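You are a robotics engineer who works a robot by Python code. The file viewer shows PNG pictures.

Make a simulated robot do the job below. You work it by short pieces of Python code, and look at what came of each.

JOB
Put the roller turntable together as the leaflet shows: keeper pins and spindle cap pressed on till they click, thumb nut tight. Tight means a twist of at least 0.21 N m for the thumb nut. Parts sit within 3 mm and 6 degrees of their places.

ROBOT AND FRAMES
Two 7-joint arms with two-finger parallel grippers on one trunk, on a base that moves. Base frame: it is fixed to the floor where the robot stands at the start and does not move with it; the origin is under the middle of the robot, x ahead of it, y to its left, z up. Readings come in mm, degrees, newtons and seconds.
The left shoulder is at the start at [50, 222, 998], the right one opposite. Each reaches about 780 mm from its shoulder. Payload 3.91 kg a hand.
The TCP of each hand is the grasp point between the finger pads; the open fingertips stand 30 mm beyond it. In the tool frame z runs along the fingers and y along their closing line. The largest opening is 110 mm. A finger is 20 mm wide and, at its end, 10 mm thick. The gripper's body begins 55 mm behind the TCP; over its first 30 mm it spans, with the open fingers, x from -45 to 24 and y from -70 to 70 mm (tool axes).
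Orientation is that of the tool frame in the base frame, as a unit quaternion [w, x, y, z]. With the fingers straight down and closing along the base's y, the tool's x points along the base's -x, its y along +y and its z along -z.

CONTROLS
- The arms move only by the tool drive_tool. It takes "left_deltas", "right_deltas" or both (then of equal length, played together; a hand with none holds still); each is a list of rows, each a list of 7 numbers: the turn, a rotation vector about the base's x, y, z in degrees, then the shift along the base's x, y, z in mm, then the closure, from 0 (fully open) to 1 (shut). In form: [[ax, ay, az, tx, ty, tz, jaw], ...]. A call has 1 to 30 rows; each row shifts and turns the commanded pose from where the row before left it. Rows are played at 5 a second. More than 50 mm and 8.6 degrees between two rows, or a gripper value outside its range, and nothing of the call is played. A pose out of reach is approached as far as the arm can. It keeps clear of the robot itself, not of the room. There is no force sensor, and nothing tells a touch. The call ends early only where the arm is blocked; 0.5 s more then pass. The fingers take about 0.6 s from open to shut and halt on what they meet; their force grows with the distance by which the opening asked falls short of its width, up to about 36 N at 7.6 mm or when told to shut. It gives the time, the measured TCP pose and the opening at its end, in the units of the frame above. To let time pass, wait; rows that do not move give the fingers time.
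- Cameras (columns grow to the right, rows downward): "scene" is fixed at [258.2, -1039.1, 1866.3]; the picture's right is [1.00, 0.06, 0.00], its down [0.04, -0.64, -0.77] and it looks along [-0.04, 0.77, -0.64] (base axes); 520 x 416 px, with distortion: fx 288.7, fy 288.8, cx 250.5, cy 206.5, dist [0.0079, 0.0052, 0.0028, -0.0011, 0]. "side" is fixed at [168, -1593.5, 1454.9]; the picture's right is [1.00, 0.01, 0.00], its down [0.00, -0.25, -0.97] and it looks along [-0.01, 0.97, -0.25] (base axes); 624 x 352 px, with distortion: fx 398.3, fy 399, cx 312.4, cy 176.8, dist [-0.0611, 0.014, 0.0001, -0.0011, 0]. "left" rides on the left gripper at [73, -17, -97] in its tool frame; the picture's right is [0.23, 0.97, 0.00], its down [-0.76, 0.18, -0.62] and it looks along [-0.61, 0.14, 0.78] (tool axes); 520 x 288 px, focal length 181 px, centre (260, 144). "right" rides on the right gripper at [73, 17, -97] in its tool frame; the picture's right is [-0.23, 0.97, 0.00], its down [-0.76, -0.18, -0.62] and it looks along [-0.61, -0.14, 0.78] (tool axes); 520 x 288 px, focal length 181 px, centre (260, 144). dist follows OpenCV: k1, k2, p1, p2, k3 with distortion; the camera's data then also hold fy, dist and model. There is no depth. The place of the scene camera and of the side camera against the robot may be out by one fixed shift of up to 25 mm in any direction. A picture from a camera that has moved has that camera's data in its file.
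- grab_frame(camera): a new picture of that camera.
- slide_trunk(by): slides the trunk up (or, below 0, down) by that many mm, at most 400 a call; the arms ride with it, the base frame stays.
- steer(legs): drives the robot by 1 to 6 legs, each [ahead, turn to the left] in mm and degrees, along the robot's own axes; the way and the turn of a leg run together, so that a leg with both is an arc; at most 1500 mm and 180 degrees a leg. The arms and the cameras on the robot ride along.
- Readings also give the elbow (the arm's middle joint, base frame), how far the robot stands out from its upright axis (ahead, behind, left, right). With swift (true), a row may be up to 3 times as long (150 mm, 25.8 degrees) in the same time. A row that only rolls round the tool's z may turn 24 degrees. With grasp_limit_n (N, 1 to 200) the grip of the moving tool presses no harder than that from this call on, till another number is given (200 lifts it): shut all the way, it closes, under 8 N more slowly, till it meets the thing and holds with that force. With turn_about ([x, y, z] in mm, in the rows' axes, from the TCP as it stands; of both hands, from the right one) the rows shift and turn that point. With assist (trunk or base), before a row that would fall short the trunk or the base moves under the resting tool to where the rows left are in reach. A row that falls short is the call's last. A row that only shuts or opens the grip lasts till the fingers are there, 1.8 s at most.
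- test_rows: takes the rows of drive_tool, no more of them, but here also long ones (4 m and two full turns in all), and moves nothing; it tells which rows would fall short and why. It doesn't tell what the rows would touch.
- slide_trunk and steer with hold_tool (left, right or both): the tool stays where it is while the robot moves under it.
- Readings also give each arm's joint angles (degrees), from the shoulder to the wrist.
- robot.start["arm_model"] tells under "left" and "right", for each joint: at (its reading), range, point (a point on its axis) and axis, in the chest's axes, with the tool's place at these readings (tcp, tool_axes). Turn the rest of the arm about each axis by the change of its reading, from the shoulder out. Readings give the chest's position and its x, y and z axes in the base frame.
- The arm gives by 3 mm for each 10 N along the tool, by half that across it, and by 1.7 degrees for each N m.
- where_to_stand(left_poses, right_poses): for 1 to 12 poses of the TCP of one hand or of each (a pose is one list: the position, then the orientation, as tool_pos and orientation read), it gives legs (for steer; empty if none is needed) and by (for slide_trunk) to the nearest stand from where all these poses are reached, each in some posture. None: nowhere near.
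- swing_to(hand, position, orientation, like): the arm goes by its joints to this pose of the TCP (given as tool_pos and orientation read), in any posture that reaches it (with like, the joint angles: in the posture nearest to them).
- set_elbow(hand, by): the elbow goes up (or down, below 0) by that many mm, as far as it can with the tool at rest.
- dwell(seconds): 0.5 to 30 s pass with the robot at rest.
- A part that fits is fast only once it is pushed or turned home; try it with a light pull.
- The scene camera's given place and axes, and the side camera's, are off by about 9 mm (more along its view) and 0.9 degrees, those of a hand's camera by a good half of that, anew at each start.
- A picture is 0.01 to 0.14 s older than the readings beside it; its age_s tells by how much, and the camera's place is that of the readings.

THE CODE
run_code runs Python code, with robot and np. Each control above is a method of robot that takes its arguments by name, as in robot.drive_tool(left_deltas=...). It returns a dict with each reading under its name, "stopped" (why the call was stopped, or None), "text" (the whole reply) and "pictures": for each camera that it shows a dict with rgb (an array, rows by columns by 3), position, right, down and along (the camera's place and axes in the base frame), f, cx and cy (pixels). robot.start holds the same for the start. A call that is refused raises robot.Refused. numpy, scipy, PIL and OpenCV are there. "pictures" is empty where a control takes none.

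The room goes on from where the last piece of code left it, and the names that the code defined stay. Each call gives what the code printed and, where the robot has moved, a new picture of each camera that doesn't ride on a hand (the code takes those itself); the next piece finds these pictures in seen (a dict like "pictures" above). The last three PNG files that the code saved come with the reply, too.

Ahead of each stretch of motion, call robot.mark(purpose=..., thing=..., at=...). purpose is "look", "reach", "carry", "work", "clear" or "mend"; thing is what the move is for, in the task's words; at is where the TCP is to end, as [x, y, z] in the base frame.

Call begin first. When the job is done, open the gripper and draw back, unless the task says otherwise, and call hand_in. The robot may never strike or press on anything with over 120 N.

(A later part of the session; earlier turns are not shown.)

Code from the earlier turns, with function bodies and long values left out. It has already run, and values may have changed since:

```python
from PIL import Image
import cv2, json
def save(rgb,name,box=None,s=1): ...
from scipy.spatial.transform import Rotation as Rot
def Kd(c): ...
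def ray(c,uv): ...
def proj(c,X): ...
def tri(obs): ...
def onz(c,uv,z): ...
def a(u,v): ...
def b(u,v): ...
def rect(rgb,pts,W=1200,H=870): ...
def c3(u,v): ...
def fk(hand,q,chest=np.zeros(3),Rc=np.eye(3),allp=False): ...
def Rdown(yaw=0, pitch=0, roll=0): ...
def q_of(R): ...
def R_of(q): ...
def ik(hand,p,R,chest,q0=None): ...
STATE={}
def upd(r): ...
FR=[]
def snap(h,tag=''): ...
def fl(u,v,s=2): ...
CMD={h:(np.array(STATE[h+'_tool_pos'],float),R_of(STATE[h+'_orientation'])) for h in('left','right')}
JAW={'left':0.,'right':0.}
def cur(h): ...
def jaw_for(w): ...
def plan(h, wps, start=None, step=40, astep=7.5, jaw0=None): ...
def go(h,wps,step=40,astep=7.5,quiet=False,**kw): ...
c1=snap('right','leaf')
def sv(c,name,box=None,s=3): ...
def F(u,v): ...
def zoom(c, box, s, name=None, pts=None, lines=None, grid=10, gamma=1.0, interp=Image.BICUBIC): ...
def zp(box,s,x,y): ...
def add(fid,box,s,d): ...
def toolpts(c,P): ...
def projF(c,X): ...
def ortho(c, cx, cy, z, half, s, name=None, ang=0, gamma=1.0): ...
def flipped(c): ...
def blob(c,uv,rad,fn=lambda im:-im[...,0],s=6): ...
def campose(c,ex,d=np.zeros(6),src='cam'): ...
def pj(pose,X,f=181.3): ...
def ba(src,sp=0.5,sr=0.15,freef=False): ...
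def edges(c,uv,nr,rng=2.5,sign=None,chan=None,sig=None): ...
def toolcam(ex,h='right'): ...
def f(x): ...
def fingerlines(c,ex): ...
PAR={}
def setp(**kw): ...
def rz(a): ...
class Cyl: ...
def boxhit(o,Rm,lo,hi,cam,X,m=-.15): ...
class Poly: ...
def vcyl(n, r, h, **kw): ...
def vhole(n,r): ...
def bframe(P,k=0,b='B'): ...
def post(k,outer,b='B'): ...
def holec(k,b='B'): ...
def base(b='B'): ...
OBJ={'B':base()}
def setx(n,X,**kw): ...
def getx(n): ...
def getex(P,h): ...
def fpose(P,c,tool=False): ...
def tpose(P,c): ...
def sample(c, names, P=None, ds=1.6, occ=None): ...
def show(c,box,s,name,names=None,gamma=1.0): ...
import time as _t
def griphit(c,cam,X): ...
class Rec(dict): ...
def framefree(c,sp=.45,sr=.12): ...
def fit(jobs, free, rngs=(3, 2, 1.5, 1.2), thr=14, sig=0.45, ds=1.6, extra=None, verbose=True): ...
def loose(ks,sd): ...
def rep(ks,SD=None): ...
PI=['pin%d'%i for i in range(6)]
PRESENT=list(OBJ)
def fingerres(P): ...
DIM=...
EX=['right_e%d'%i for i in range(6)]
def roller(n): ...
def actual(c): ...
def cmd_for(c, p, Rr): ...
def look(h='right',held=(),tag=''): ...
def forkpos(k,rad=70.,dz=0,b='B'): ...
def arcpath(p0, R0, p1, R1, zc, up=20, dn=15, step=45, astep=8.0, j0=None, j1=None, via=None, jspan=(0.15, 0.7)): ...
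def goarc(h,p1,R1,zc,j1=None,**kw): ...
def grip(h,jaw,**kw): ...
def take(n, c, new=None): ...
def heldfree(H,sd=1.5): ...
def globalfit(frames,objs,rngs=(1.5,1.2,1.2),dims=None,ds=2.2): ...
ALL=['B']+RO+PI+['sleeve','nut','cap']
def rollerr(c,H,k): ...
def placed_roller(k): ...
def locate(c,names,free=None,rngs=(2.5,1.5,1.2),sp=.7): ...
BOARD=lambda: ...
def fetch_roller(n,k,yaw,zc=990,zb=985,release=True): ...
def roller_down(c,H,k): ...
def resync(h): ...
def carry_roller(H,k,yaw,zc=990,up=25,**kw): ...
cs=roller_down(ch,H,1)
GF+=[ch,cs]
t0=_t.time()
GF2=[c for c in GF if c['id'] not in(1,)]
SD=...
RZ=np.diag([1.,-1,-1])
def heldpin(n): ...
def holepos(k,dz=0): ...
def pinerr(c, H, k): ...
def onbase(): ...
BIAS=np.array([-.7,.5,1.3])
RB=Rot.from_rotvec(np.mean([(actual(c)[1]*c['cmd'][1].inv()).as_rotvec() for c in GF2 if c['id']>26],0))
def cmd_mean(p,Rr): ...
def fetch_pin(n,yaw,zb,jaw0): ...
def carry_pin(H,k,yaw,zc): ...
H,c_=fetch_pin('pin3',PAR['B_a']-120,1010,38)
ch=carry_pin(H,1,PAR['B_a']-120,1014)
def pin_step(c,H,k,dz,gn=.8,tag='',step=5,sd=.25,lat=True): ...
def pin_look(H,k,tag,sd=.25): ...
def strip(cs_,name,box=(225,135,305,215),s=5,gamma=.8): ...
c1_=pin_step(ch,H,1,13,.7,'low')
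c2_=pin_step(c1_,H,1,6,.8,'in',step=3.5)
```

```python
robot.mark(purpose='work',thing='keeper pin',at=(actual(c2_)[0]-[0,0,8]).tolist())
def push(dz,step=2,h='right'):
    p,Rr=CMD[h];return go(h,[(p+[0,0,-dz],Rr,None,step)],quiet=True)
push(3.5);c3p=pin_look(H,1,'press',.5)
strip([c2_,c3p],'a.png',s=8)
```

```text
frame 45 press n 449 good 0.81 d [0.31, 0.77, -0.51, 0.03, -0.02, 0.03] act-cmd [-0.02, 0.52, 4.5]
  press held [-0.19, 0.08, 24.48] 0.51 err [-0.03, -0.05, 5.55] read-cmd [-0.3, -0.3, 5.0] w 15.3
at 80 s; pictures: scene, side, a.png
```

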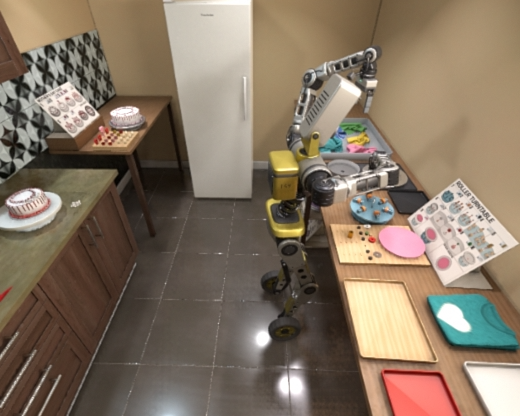

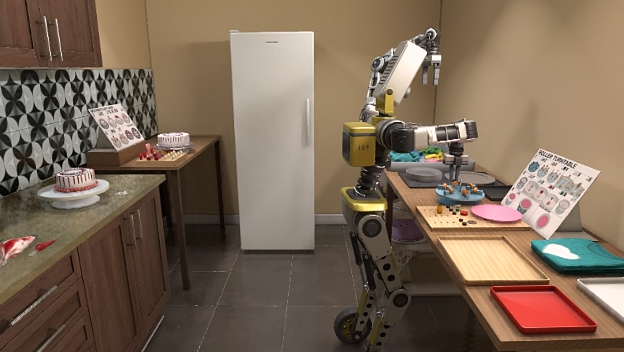

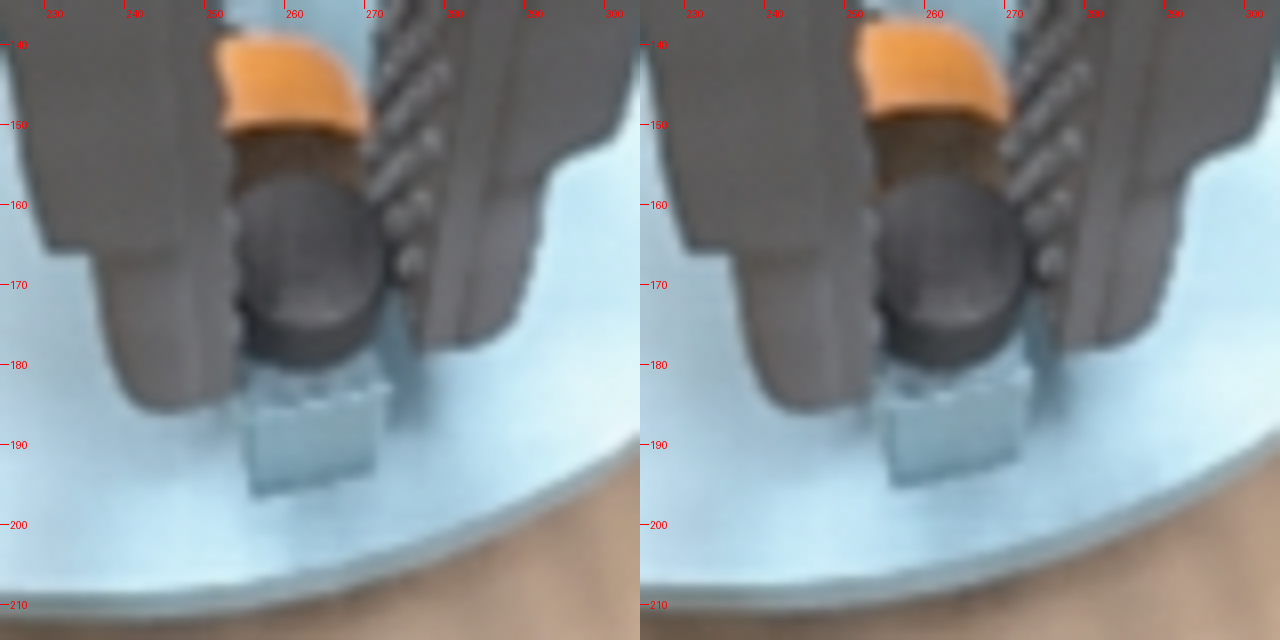

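```python
push(8.5,step=3);c4p=pin_look(H,1,'press2',.5)
strip([c3p,c4p],'a.png',s=8)
```

```text
frame 46 press2 n 434 good 0.8 d [0.21, -0.13, 0.34, -0.02, -0.06, -0.09] act-cmd [-0.11, 0.27, 7.9]
  press2 held [-0.27, 0.06, 24.41] 0.23 err [-0.24, -0.03, 0.52] read-cmd [-0.3, 0.4, 7.6] w 15.3
at 81 s; pictures: scene, side, a.png
```

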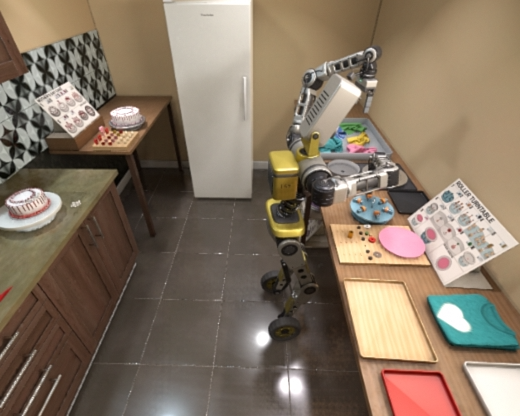

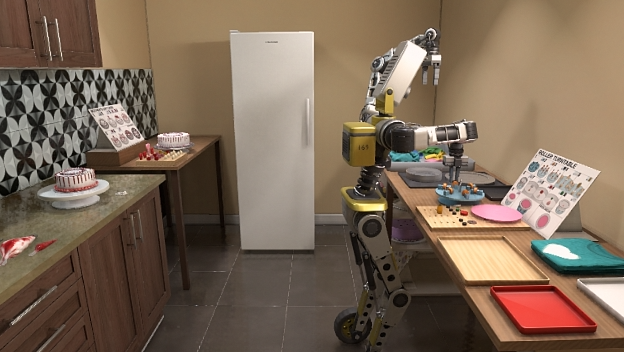

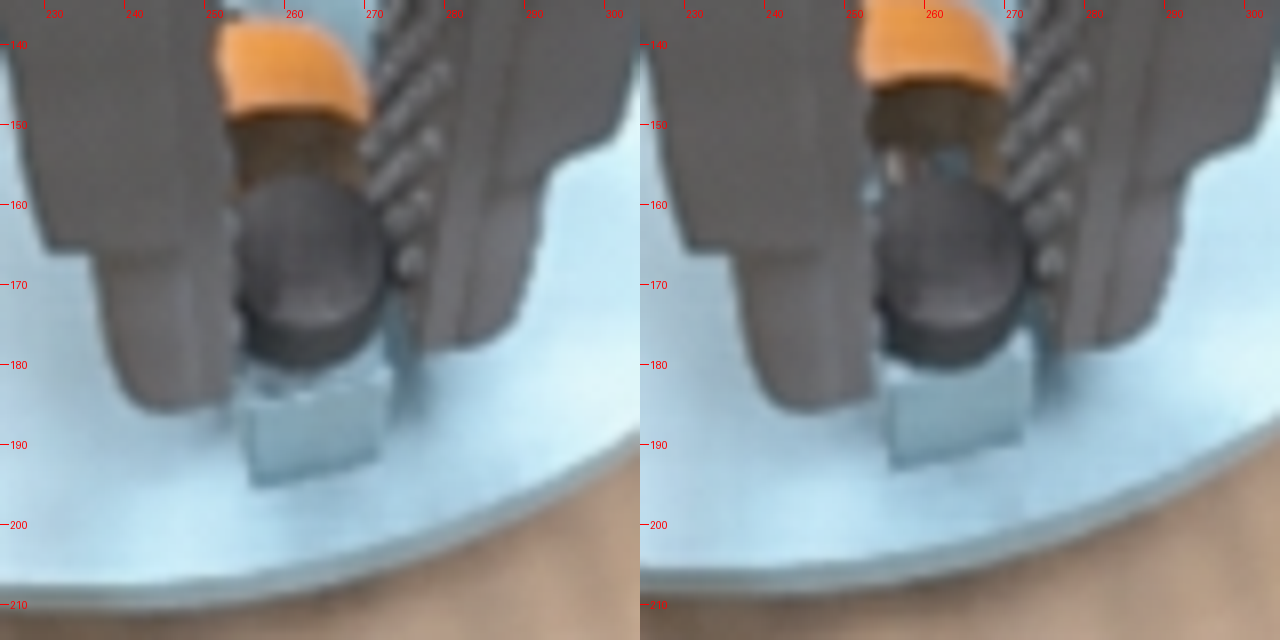

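```python
push(3,step=3);c5p=pin_look(H,1,'press3',.5)
strip([c4p,c5p],'a.png',s=8)
```

```text
frame 47 press3 n 421 good 0.81 d [0.25, -0.15, 0.4, -0.03, -0.08, -0.03] act-cmd [-0.11, 0.19, 10.78]
  press3 held [-0.37, -0.01, 24.34] -0.15 err [-0.34, 0.03, 0.47] read-cmd [-0.4, 0.3, 10.4] w 15.3
at 82 s; pictures: scene, side, a.png
```

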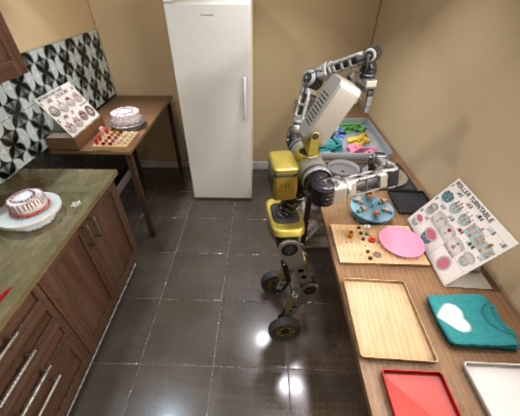

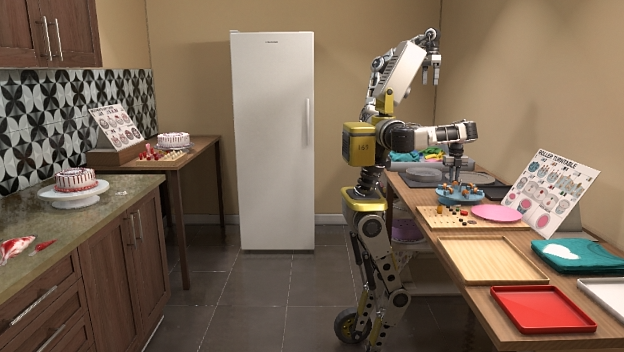

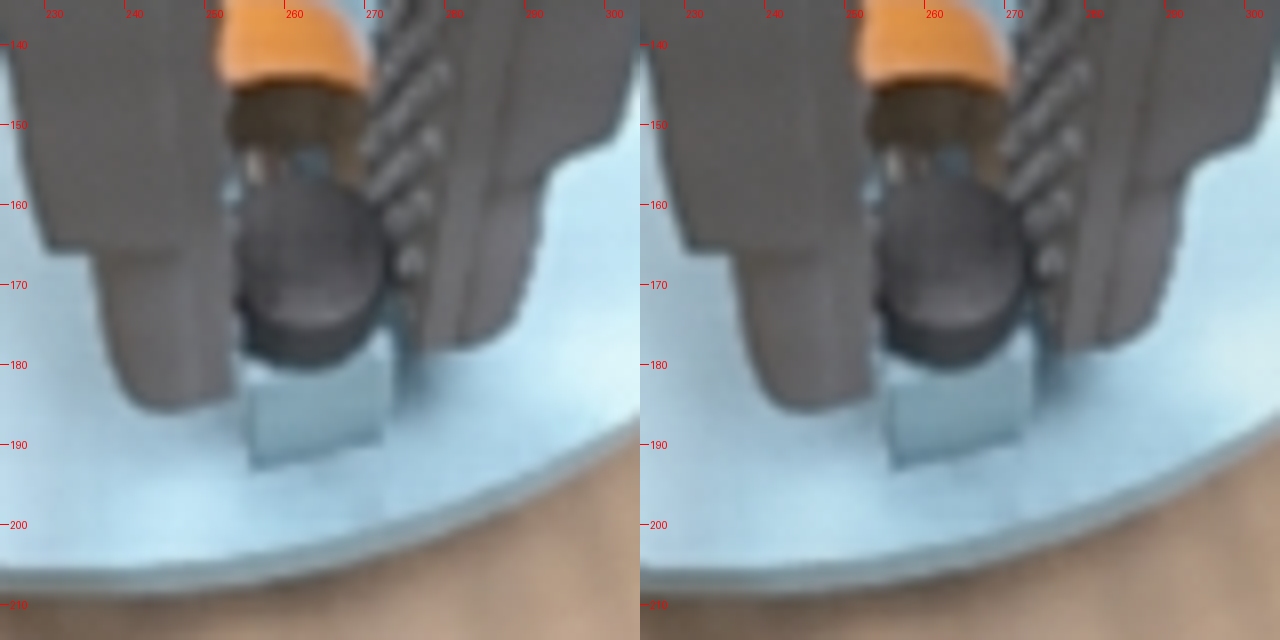

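```python
push(-(10.78-1.4+2.5),step=6);c6p=pin_look(H,1,'pull',.5)
strip([c5p,c6p],'a.png',s=8)
show(c6p,(100,90,400,250),5,'b.png')
```

```text
frame 48 pull n 435 good 0.81 d [0.44, -0.22, -0.19, -0.01, -0.0, -0.07] act-cmd [-0.03, 0.28, -1.04]
  pull held [-0.28, 0.04, 24.36] 0.26 err [-0.32, -0.0, 0.51] read-cmd [-0.5, 0.5, -0.8] w 15.3
at 82 s; pictures: scene, side, a.png, b.png
```

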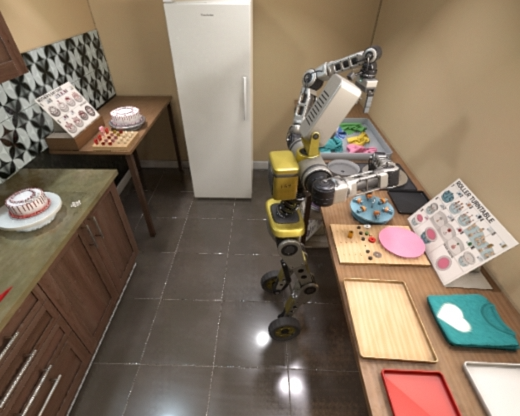

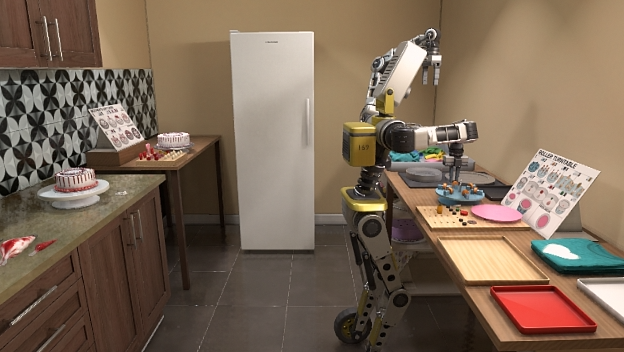

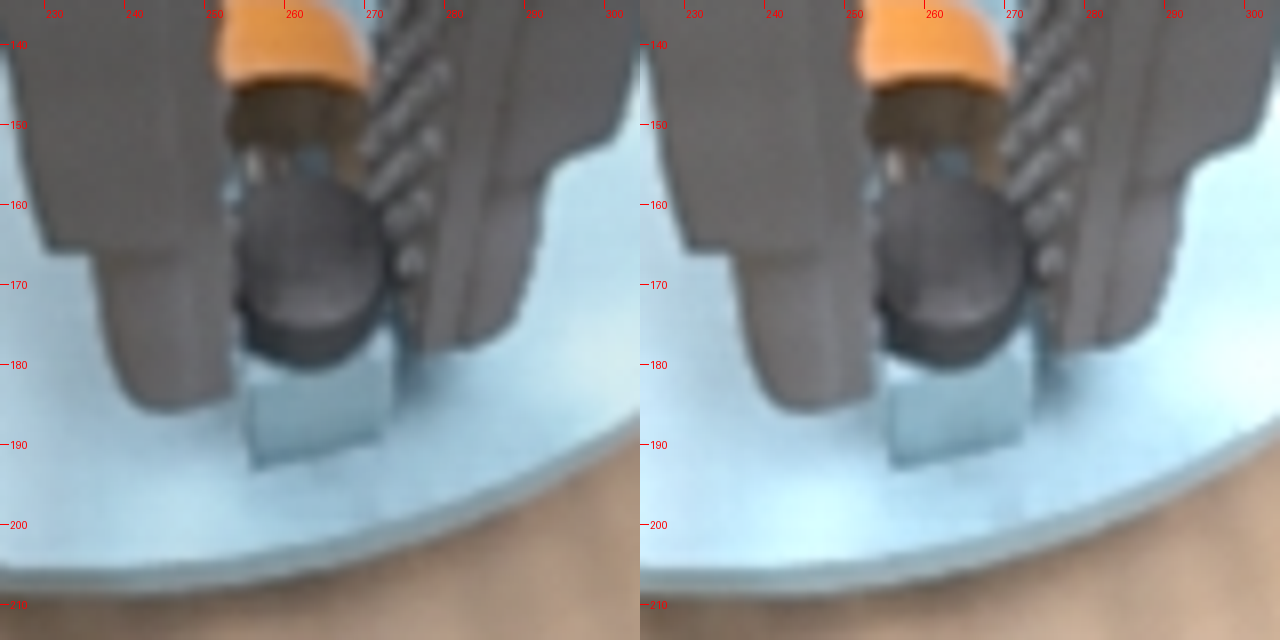

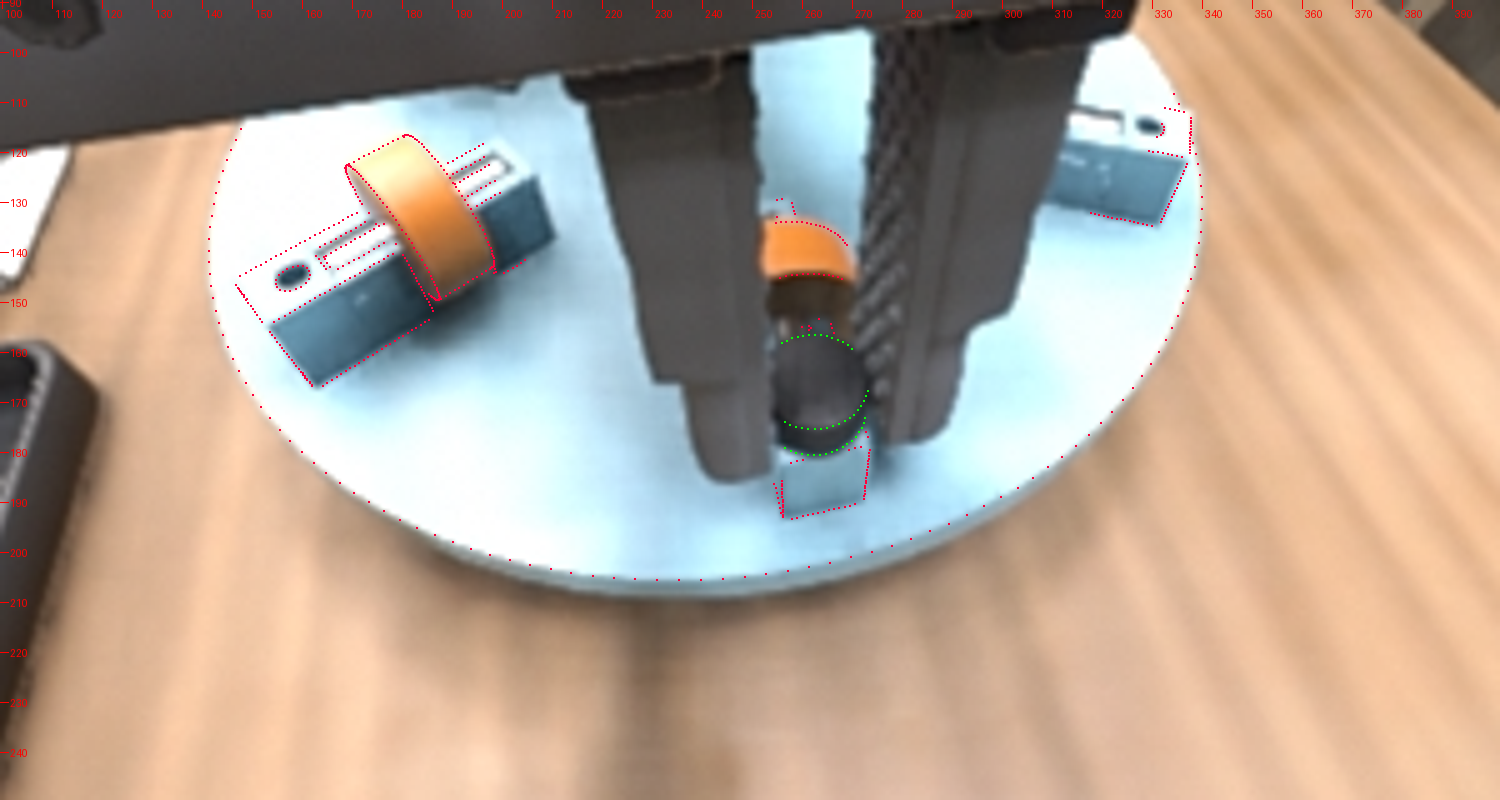

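```python
def placed_pin(k):
    n='K%d'%k;PAR[n+'_dz']=0.3
    def fn(P,k=k):
        o,Rm=bframe(P,k);return o+Rm[:,0]*P['h_R']+[0,0,P[n+'_dz']],Rm,P['pin_r'],0,P['pin_h']
    OBJ[n]=[Cyl(fn,sil=True)];PRESENT.append(n)
def start_pin(ch,H,k):
    c1=pin_step(ch,H,k,13,.6,'low')
    d=pinerr(c1,H,k);assert np.hypot(*d[:2])<1.5
    c2=pin_step(c1,H,k,5.5,.85,'in',step=3.5)
    strip([ch,c1,c2],'b.png',s=6);return c1,c2
def press_pin(c1,c2,H,k):
    d=pinerr(c2,H,k);b0=(actual(c1)[0]-c1['cmd'][0])[2];b2=(actual(c2)[0]-c2['cmd'][0])[2]
    print('deflection',round(b2-b0,2))
    assert d[2]<8.6 and np.hypot(*d[:2])<.8,'not in the hole?'
    robot.mark(purpose='work',thing='keeper pin',at=(actual(c2)[0]-[0,0,d[2]-.5]).tolist())
    push(d[2]-.5+8.5-(b2-b0),step=3);c3=pin_look(H,k,'home',.4)
    d=pinerr(c3,H,k);b3=(actual(c3)[0]-c3['cmd'][0])[2];print('deflection',round(b3-b0,2))
    assert d[2]<1.3,'not home'
    push(-(b3-b0+2.5),step=6);c4=pin_look(H,k,'pull',.4)
    print('rise',round(pinerr(c4,H,k)[2]-d[2],2))
    strip([c2,c3,c4],'c.png',s=6);return c4
placed_pin(1);BIAS=np.array([-.4,.3,1.2])
H,c_=fetch_pin('pin5',PAR['B_a']-120,1012,24)
ch=carry_pin(H,4,PAR['B_a']-120,985)
c1_,c2_=start_pin(ch,H,4)
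```

```text
t=86.1 right pos [ 739.5 -155.8  915.2] err [-0.1  2.6  1.2] rot err [0.15, 0.06, 0.07] w=24.4 q=[  99.2   79.7 -122.3  133.6 -105.2   72.3  -25.6]
 frame 49 pre pin5 n 80 good 1.0 d [-0.38, -0.36, -0.24, -0.02, 0.01, 0.04] act-cmd [-1.33, 2.12, 0.88]
 frame 50 grasp pin5 n 80 good 0.95 d [-0.74, -0.91, 0.46, -0.04, 0.02, 0.06] act-cmd [-1.72, 1.17, 0.69]
grasp off [-0.8 -0.2 -0.3] [-0.2 -0.8  0.3]
w 15.7
t=90.3 right pos [833.3  75.6 969.4] err [ 1.  -0.7  0.1] rot err [0.15, 0.23, -0.02] w=15.7 q=[  98.3   27.7 -107.5  103.4  -85.7   75.1   -7.3]
 frame 51 hover n 679 good 0.77 d [-0.63, -0.34, 0.2, -0.13, -0.06, -0.09] act-cmd [-0.22, -0.49, 0.54]
[0.2, 0.05, 23.71] 0.58 [0.8, 0.19, 19.32]
 frame 52 low n 661 good 0.78 d [-0.24, -0.38, 0.54, -0.11, -0.01, -0.06] act-cmd [-0.8, -0.17, 0.96]
  low held [0.21, 0.01, 23.71] 0.68 err [0.04, -0.51, 13.41] read-cmd [-0.6, 0.2, 0.4] w 15.7
 frame 53 in n 652 good 0.76 d [-0.27, 0.6, 0.34, -0.12, -0.03, -0.12] act-cmd [-0.74, 0.39, 2.68]
  in held [0.2, 0.03, 23.71] 0.67 err [-0.52, -0.01, 7.22] read-cmd [-0.5, -0.2, 2.3] w 15.7
at 92 s; pictures: scene, side, c.png, a.png, b.png
```

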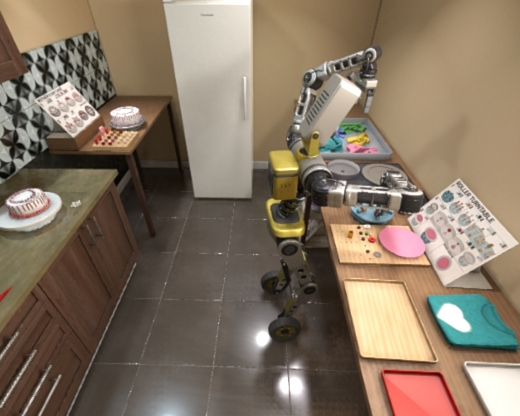

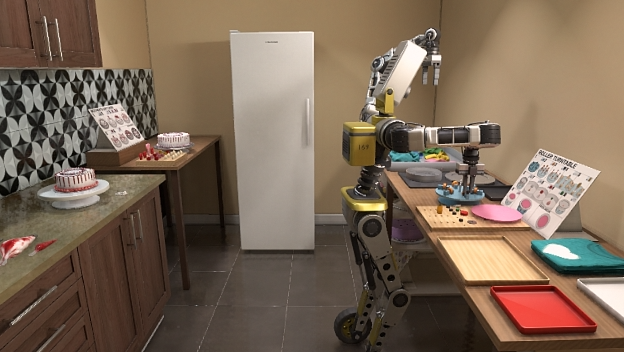

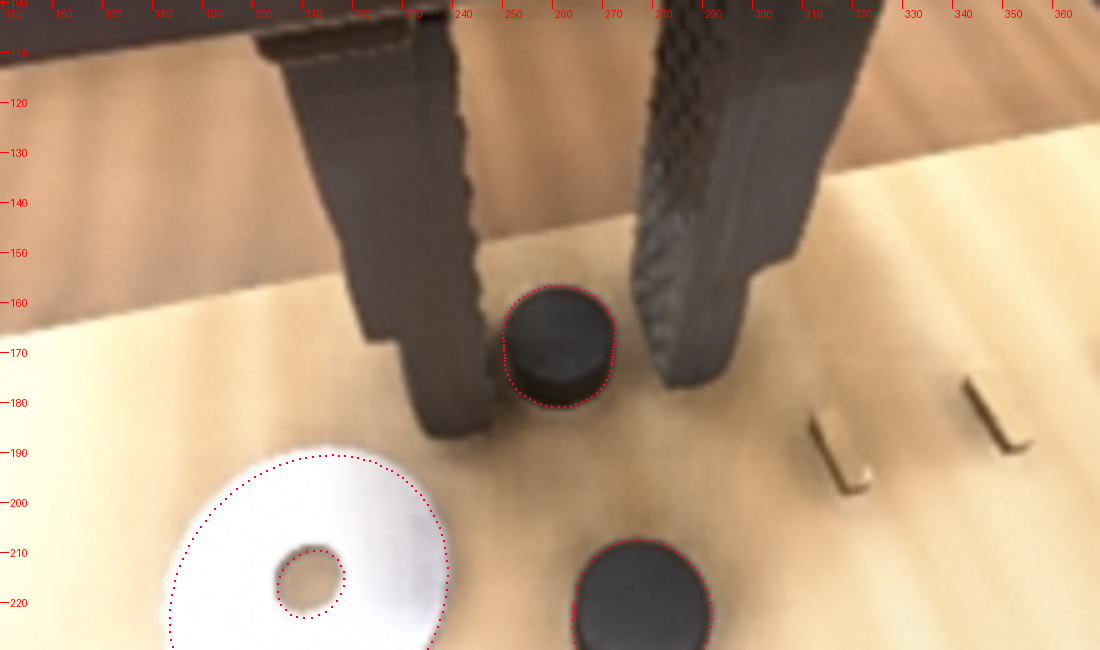

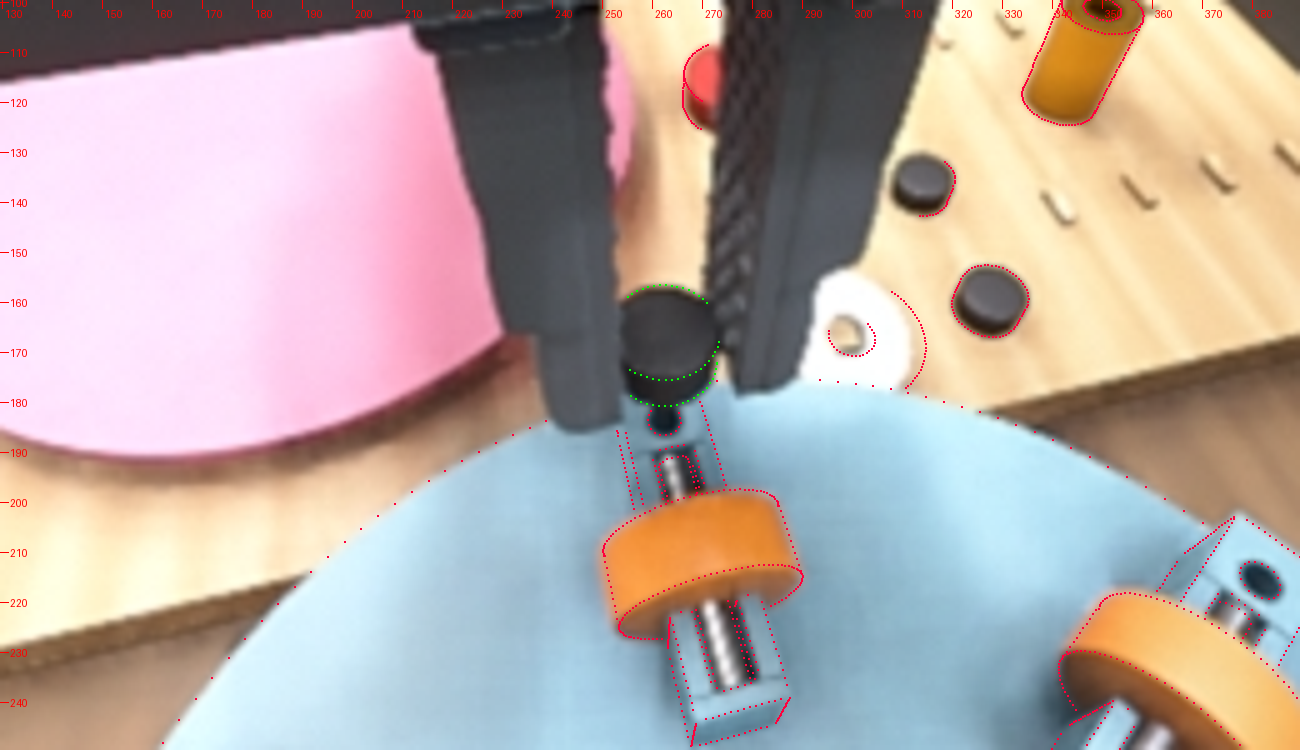

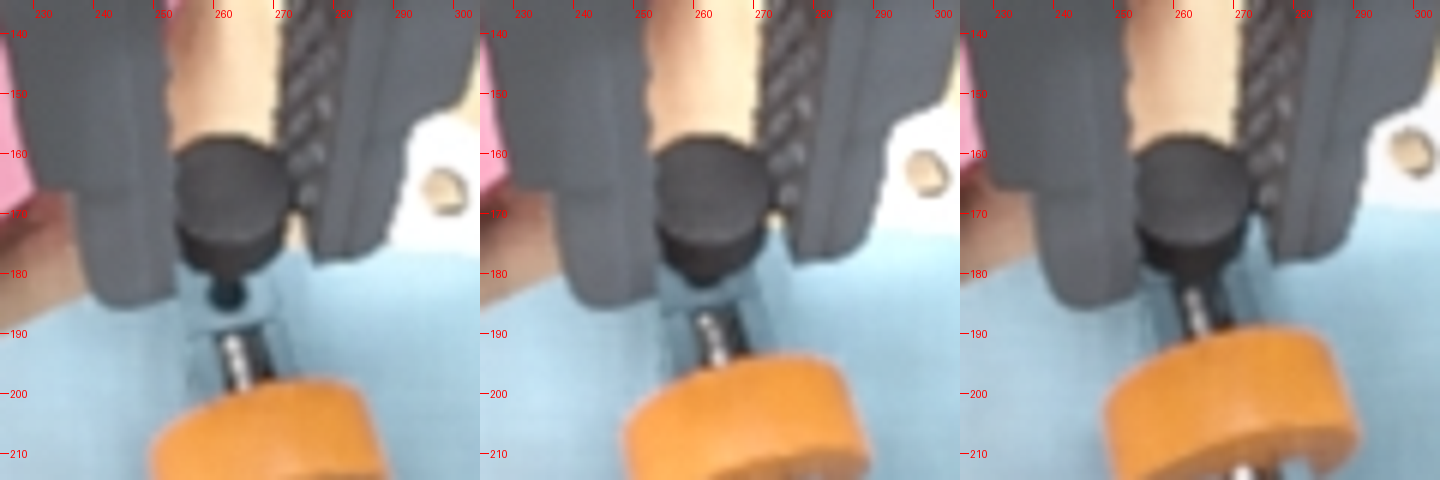

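```python
c4_=press_pin(c1_,c2_,H,4)
```

```text
deflection 1.72
 frame 54 home n 637 good 0.75 d [0.31, -0.59, 0.49, -0.13, -0.06, -0.04] act-cmd [-0.72, 0.38, 9.82]
  home held [0.2, 0.06, 23.72] 0.65 err [-0.53, 0.08, 0.85] read-cmd [-1.0, 1.0, 9.3] w 15.7
deflection 8.86
 frame 55 pull n 644 good 0.71 d [-0.38, -0.73, -0.39, -0.07, -0.02, -0.03] act-cmd [-0.46, 0.22, -1.41]
  pull held [0.2, 0.1, 23.73] 0.73 err [-0.51, 0.22, 0.98] read-cmd [-0.1, 0.9, -1.0] w 15.7
rise 0.13
at 94 s; pictures: scene, side, c.png
```

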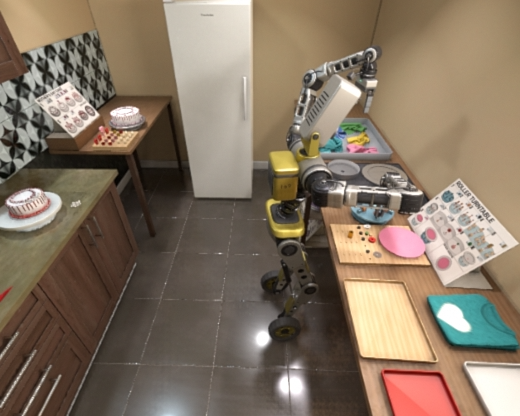

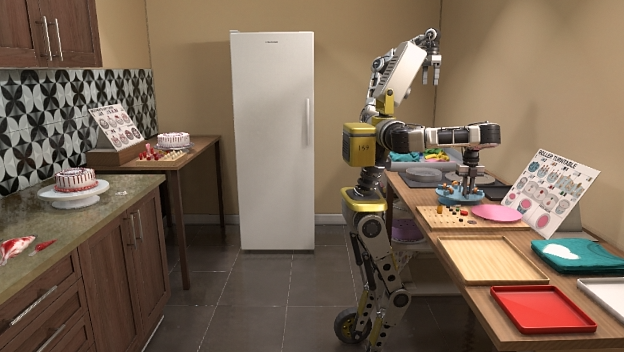

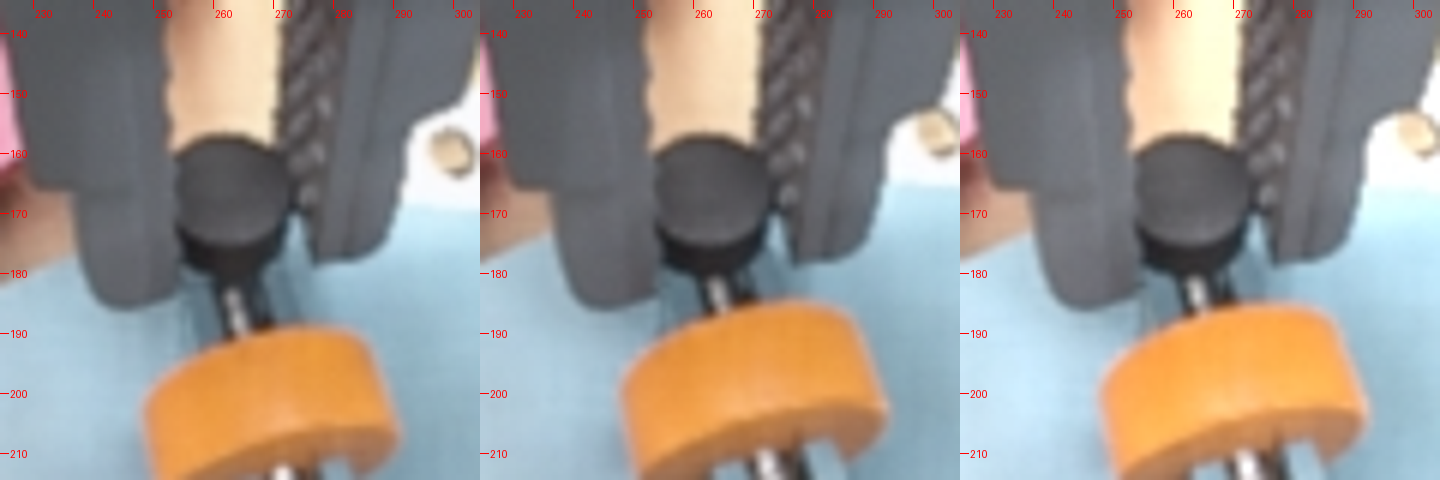

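```python
placed_pin(4);BIAS=np.array([-.7,.4,1.0])
H,c_=fetch_pin('pin4',PAR['B_a']-60,985,24)
ch=carry_pin(H,5,PAR['B_a']-60,990)
c1_,c2_=start_pin(ch,H,5)
c4_=press_pin(c1_,c2_,H,5)
```

```text
t=97.2 right pos [ 739.5 -118.5  915.1] err [-0.2 -0.   0.9] rot err [0.07, -0.02, 0.37] w=24.6 q=[  95.6   71.2 -118.9  134.1 -105.6   72.   -76.7]
 frame 56 pre pin4 n 236 good 0.89 d [-0.15, -0.22, -0.17, 0.07, 0.01, -0.11] act-cmd [-0.46, 0.04, 0.66]
 frame 57 grasp pin4 n 240 good 0.87 d [0.27, 0.44, -0.73, -0.02, 0.02, -0.01] act-cmd [-1.19, 0.75, 0.63]
grasp off [-0.6  0.6 -0.2] [0.8 0.2 0.2]
w 15.1
t=101.6 right pos [912.6 125.7 972.5] err [-0.6  2.4  2.9] rot err [0.21, 0.06, 0.01] w=15.1 q=[  95.7   14.2 -105.5   75.5  -80.9   77.8  -81.9]
 frame 58 hover n 692 good 0.81 d [0.18, -0.72, -0.33, -0.1, -0.04, 0.0] act-cmd [-0.8, 1.84, 2.97]
[-0.94, -0.12, 23.74] 0.31 [-0.8, 1.06, 22.06]
 frame 59 low n 656 good 0.77 d [0.04, 0.05, 0.02, -0.11, -0.06, -0.02] act-cmd [-1.01, 1.41, 1.26]
  low held [-0.91, -0.03, 23.75] 0.4 err [-0.38, 0.04, 11.28] read-cmd [-1.1, 1.4, 1.2] w 15.1
 frame 60 in n 651 good 0.79 d [0.42, -0.56, -0.42, -0.07, -0.03, 0.0] act-cmd [-1.19, 1.48, 3.92]
  in held [-0.88, -0.06, 23.76] 0.37 err [-0.36, 0.01, 8.15] read-cmd [-1.6, 2.0, 4.3] w 15.1
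deflection 2.66
 frame 61 home n 638 good 0.77 d [-0.52, 0.72, -0.48, -0.08, -0.0, -0.04] act-cmd [-1.35, 1.52, 10.66]
  home held [-0.85, -0.09, 23.74] 0.34 err [-0.43, -0.05, 1.42] read-cmd [-0.8, 0.8, 11.1] w 15.1
deflection 9.4
Traceback (most recent call last):
  File "code43", line 6, in <module>
    c4_=press_pin(c1_,c2_,H,5)
  File "code41", line 19, in press_pin
    assert d[2]<1.3,'not home'
           ^^^^^^^^
AssertionError: not home
at 105 s; pictures: scene, side, c.png, a.png, b.png
```

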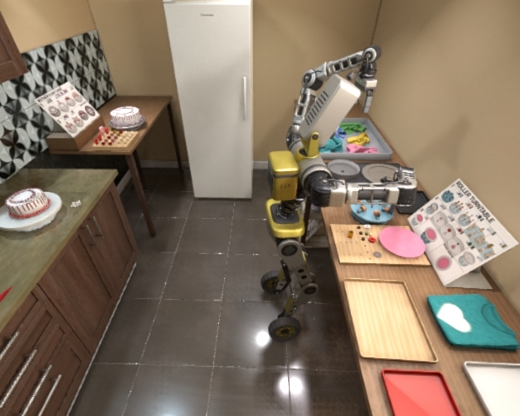

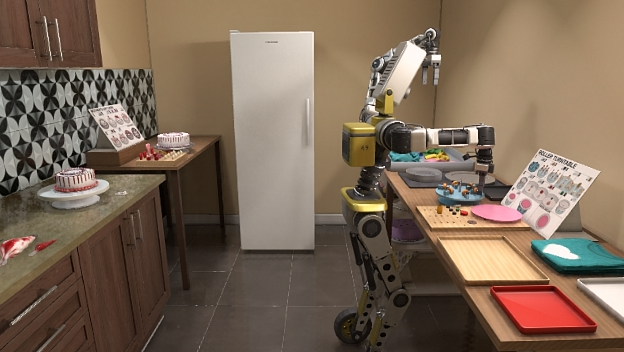

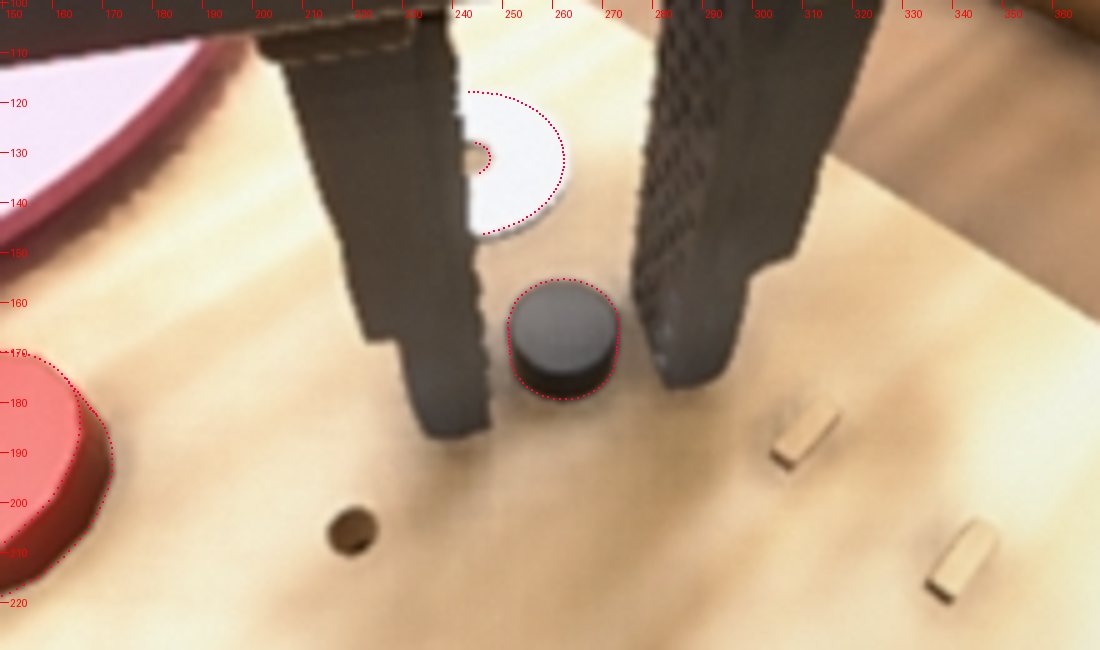

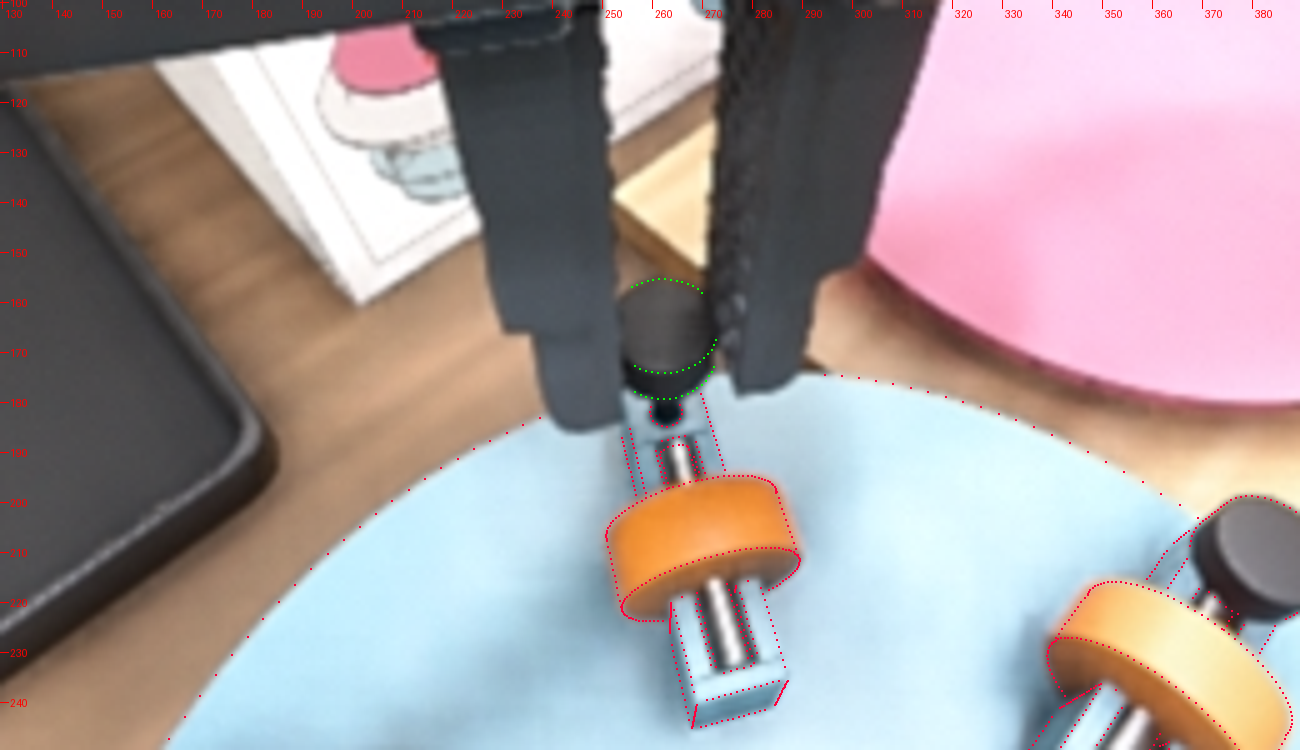

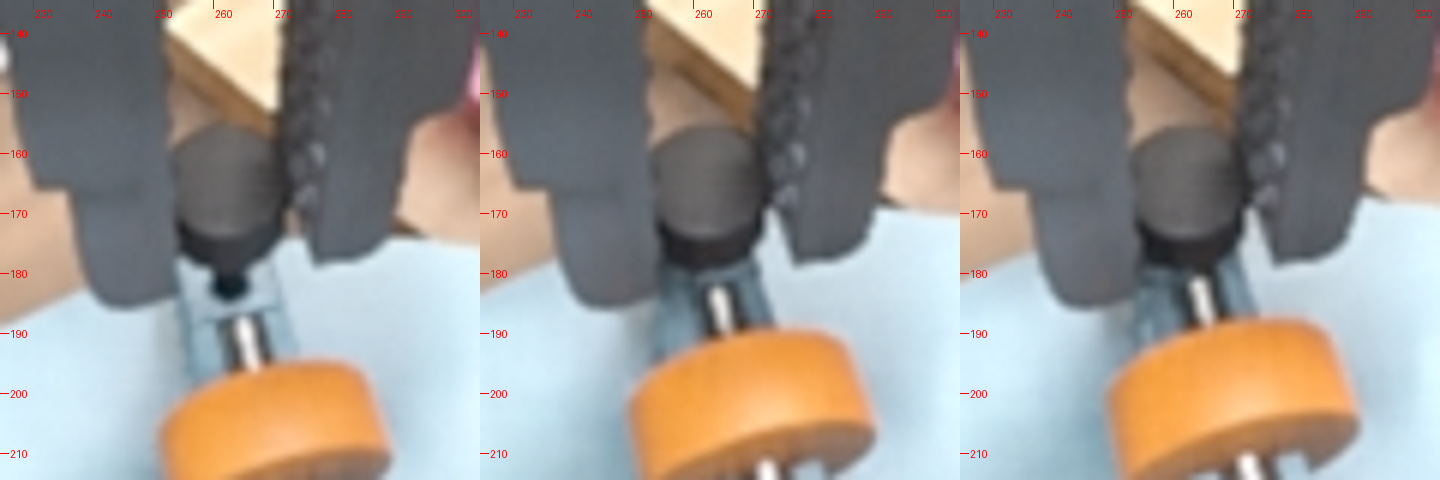

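```python
ca=FR[-1];push(2.5,step=2.5);cb=pin_look(H,5,'more',.4)
strip([ca,cb],'a.png',s=8)
A_=flipped(ca)[190:245,240:300].mean(-1);B_=flipped(cb)[190:245,240:300].mean(-1)
print(cv2.phaseCorrelate(A_,B_,cv2.createHanningWindow(A_.shape[::-1],cv2.CV_64F)))
```

```text
frame 62 more n 636 good 0.77 d [-0.1, 0.59, -0.65, -0.03, -0.03, -0.04] act-cmd [-1.26, 1.6, 13.06]
  more held [-0.82, -0.1, 23.71] 0.36 err [-0.44, 0.0, 1.35] read-cmd [-1.2, 1.0, 13.7] w 15.1
((0.04866842098838475, 0.015823301229882958), 1.008004818343423)
at 105 s; pictures: scene, side, a.png
```

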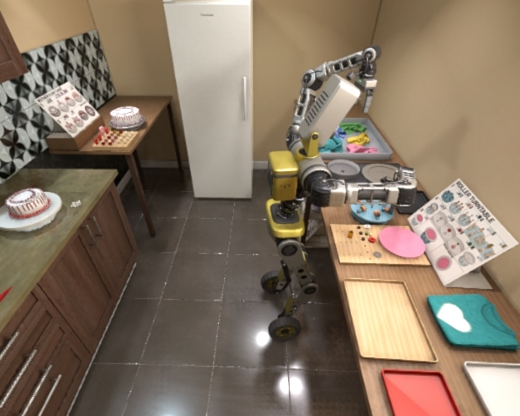

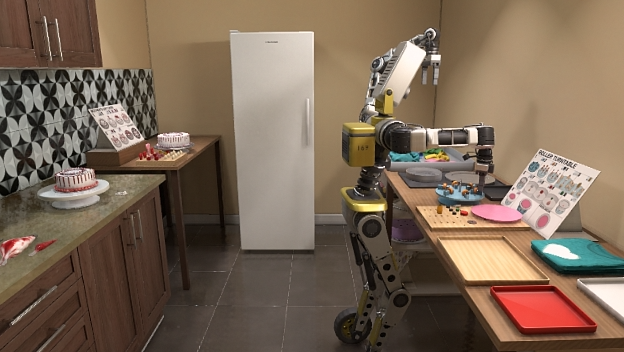

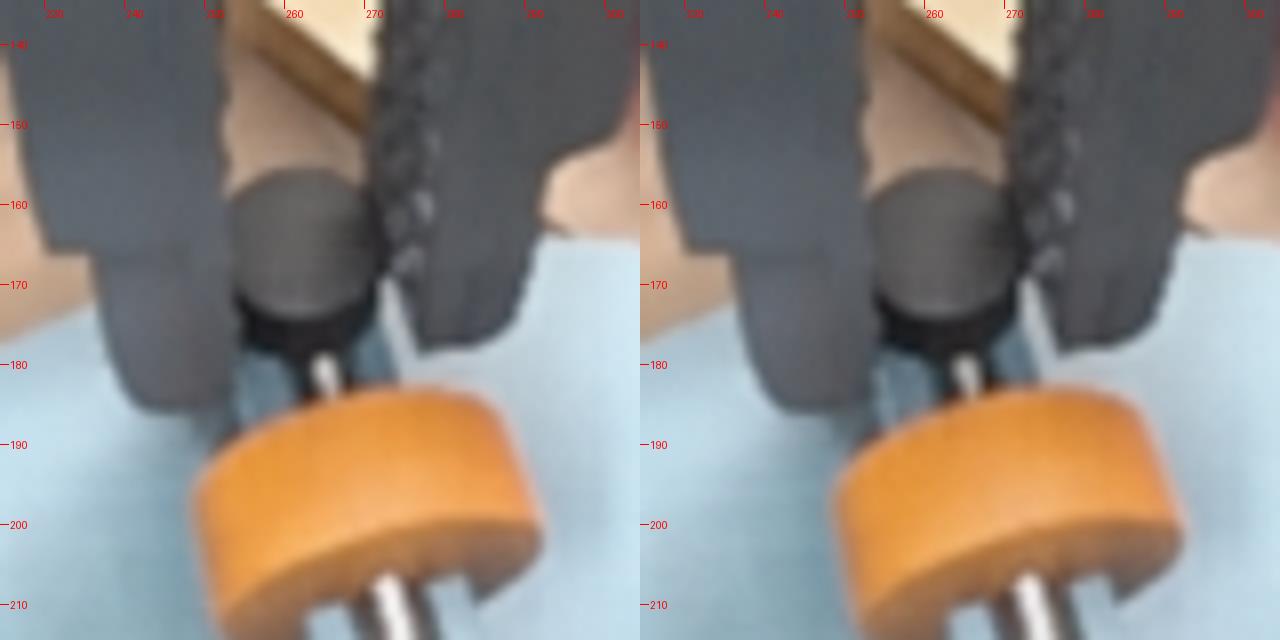

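```python
push(-(13.06-1.26+2.5),step=7);c4_=pin_look(H,5,'pull',.4)
assert pinerr(c4_,H,5)[2]<1.9
placed_pin(5);BIAS=np.array([-.8,.7,1.1])
def press_pin(c1,c2,H,k):
    d=pinerr(c2,H,k);b0=(actual(c1)[0]-c1['cmd'][0])[2];b2=(actual(c2)[0]-c2['cmd'][0])[2]
    print('deflection',round(b2-b0,2))
    assert d[2]<8.8 and np.hypot(*d[:2])<.85,'not in the hole?'
    robot.mark(purpose='work',thing='keeper pin',at=(actual(c2)[0]-[0,0,d[2]-.5]).tolist())
    push(d[2]-.7+9.5-(b2-b0),step=3);c3=pin_look(H,k,'home',.4)
    d=pinerr(c3,H,k);b3=(actual(c3)[0]-c3['cmd'][0])[2];print('deflection',round(b3-b0,2))
    assert d[2]<1.5,'not home'
    push(-(b3-b0+2.5),step=6);c4=pin_look(H,k,'pull',.4)
    print('rise',round(pinerr(c4,H,k)[2]-d[2],2))
    strip([c2,c3,c4],'c.png',s=6);return c4
H,c_=fetch_pin('pin1',PAR['B_a']-60,985,24)
ch=carry_pin(H,2,PAR['B_a']-60,992)
c1_,c2_=start_pin(ch,H,2)
c4_=press_pin(c1_,c2_,H,2)
```

```text
frame 63 pull n 639 good 0.77 d [0.13, 0.13, -0.38, -0.01, -0.03, -0.1] act-cmd [-1.16, 1.64, -1.07]
  pull held [-0.82, -0.09, 23.67] 0.32 err [-0.42, 0.0, 1.56] read-cmd [-1.3, 1.5, -0.7] w 15.1
t=108.5 right pos [738.4   0.9 914.7] err [-0.9 -0.2  0.5] rot err [0.16, 0.32, 0.26] w=24.6 q=[  96.    42.2 -117.1  128.8 -101.1   69.2  -53.9]
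 frame 64 pre pin1 n 305 good 0.97 d [-0.22, 0.07, -0.16, 0.02, 0.01, -0.07] act-cmd [-1.27, 0.22, 0.9]
 frame 65 grasp pin1 n 297 good 0.95 d [-0.32, -0.21, 0.28, 0.01, 0.01, -0.07] act-cmd [-1.54, 0.97, 0.97]
grasp off [-0.5  0.6 -0. ] [0.7 0.2 0. ]
w 15.5
t=112.6 right pos [752.5 219.9 971.3] err [1.  2.5 1.6] rot err [-0.16, 0.04, 0.01] w=15.5 q=[  97.2    0.9 -104.1   94.1  -83.5   75.8  -49.9]
 frame 66 hover n 524 good 0.85 d [0.65, -0.18, -0.26, -0.11, -0.01, 0.02] act-cmd [1.62, 1.77, 1.99]
[-1.09, -0.0, 23.81] 0.6 [-1.85, -2.0, 21.08]
 frame 67 low n 467 good 0.83 d [-0.35, 0.38, -0.55, -0.03, 0.02, 0.02] act-cmd [0.26, 0.99, 1.82]
  low held [-1.11, 0.01, 23.78] 0.61 err [0.05, 0.56, 12.85] read-cmd [0.6, 0.6, 2.4] w 15.5
 frame 68 in n 431 good 0.81 d [0.4, 0.38, -0.86, -0.07, 0.04, 0.06] act-cmd [0.5, 0.91, 3.26]
  in held [-1.12, 0.0, 23.78] 0.74 err [-0.21, -0.07, 6.94] read-cmd [0.1, 0.5, 4.1] w 15.5
deflection 1.44
 frame 69 home n 420 good 0.79 d [-0.01, 0.07, 0.54, -0.1, 0.01, 0.05] act-cmd [0.47, 1.05, 11.43]
  home held [-1.12, -0.08, 23.77] 0.7 err [-0.2, -0.09, 0.82] read-cmd [0.5, 1.0, 10.9] w 15.5
deflection 9.61
 frame 70 pull n 418 good 0.81 d [0.7, 0.14, 0.19, -0.1, 0.03, 0.05] act-cmd [0.62, 1.12, -0.55]
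  pull held [-1.11, -0.17, 23.74] 0.65 err [-0.22, -0.01, 0.98] read-cmd [-0.1, 1.0, -0.7] w 15.5
rise 0.16
at 117 s; pictures: scene, side, a.png, b.png, c.png
```

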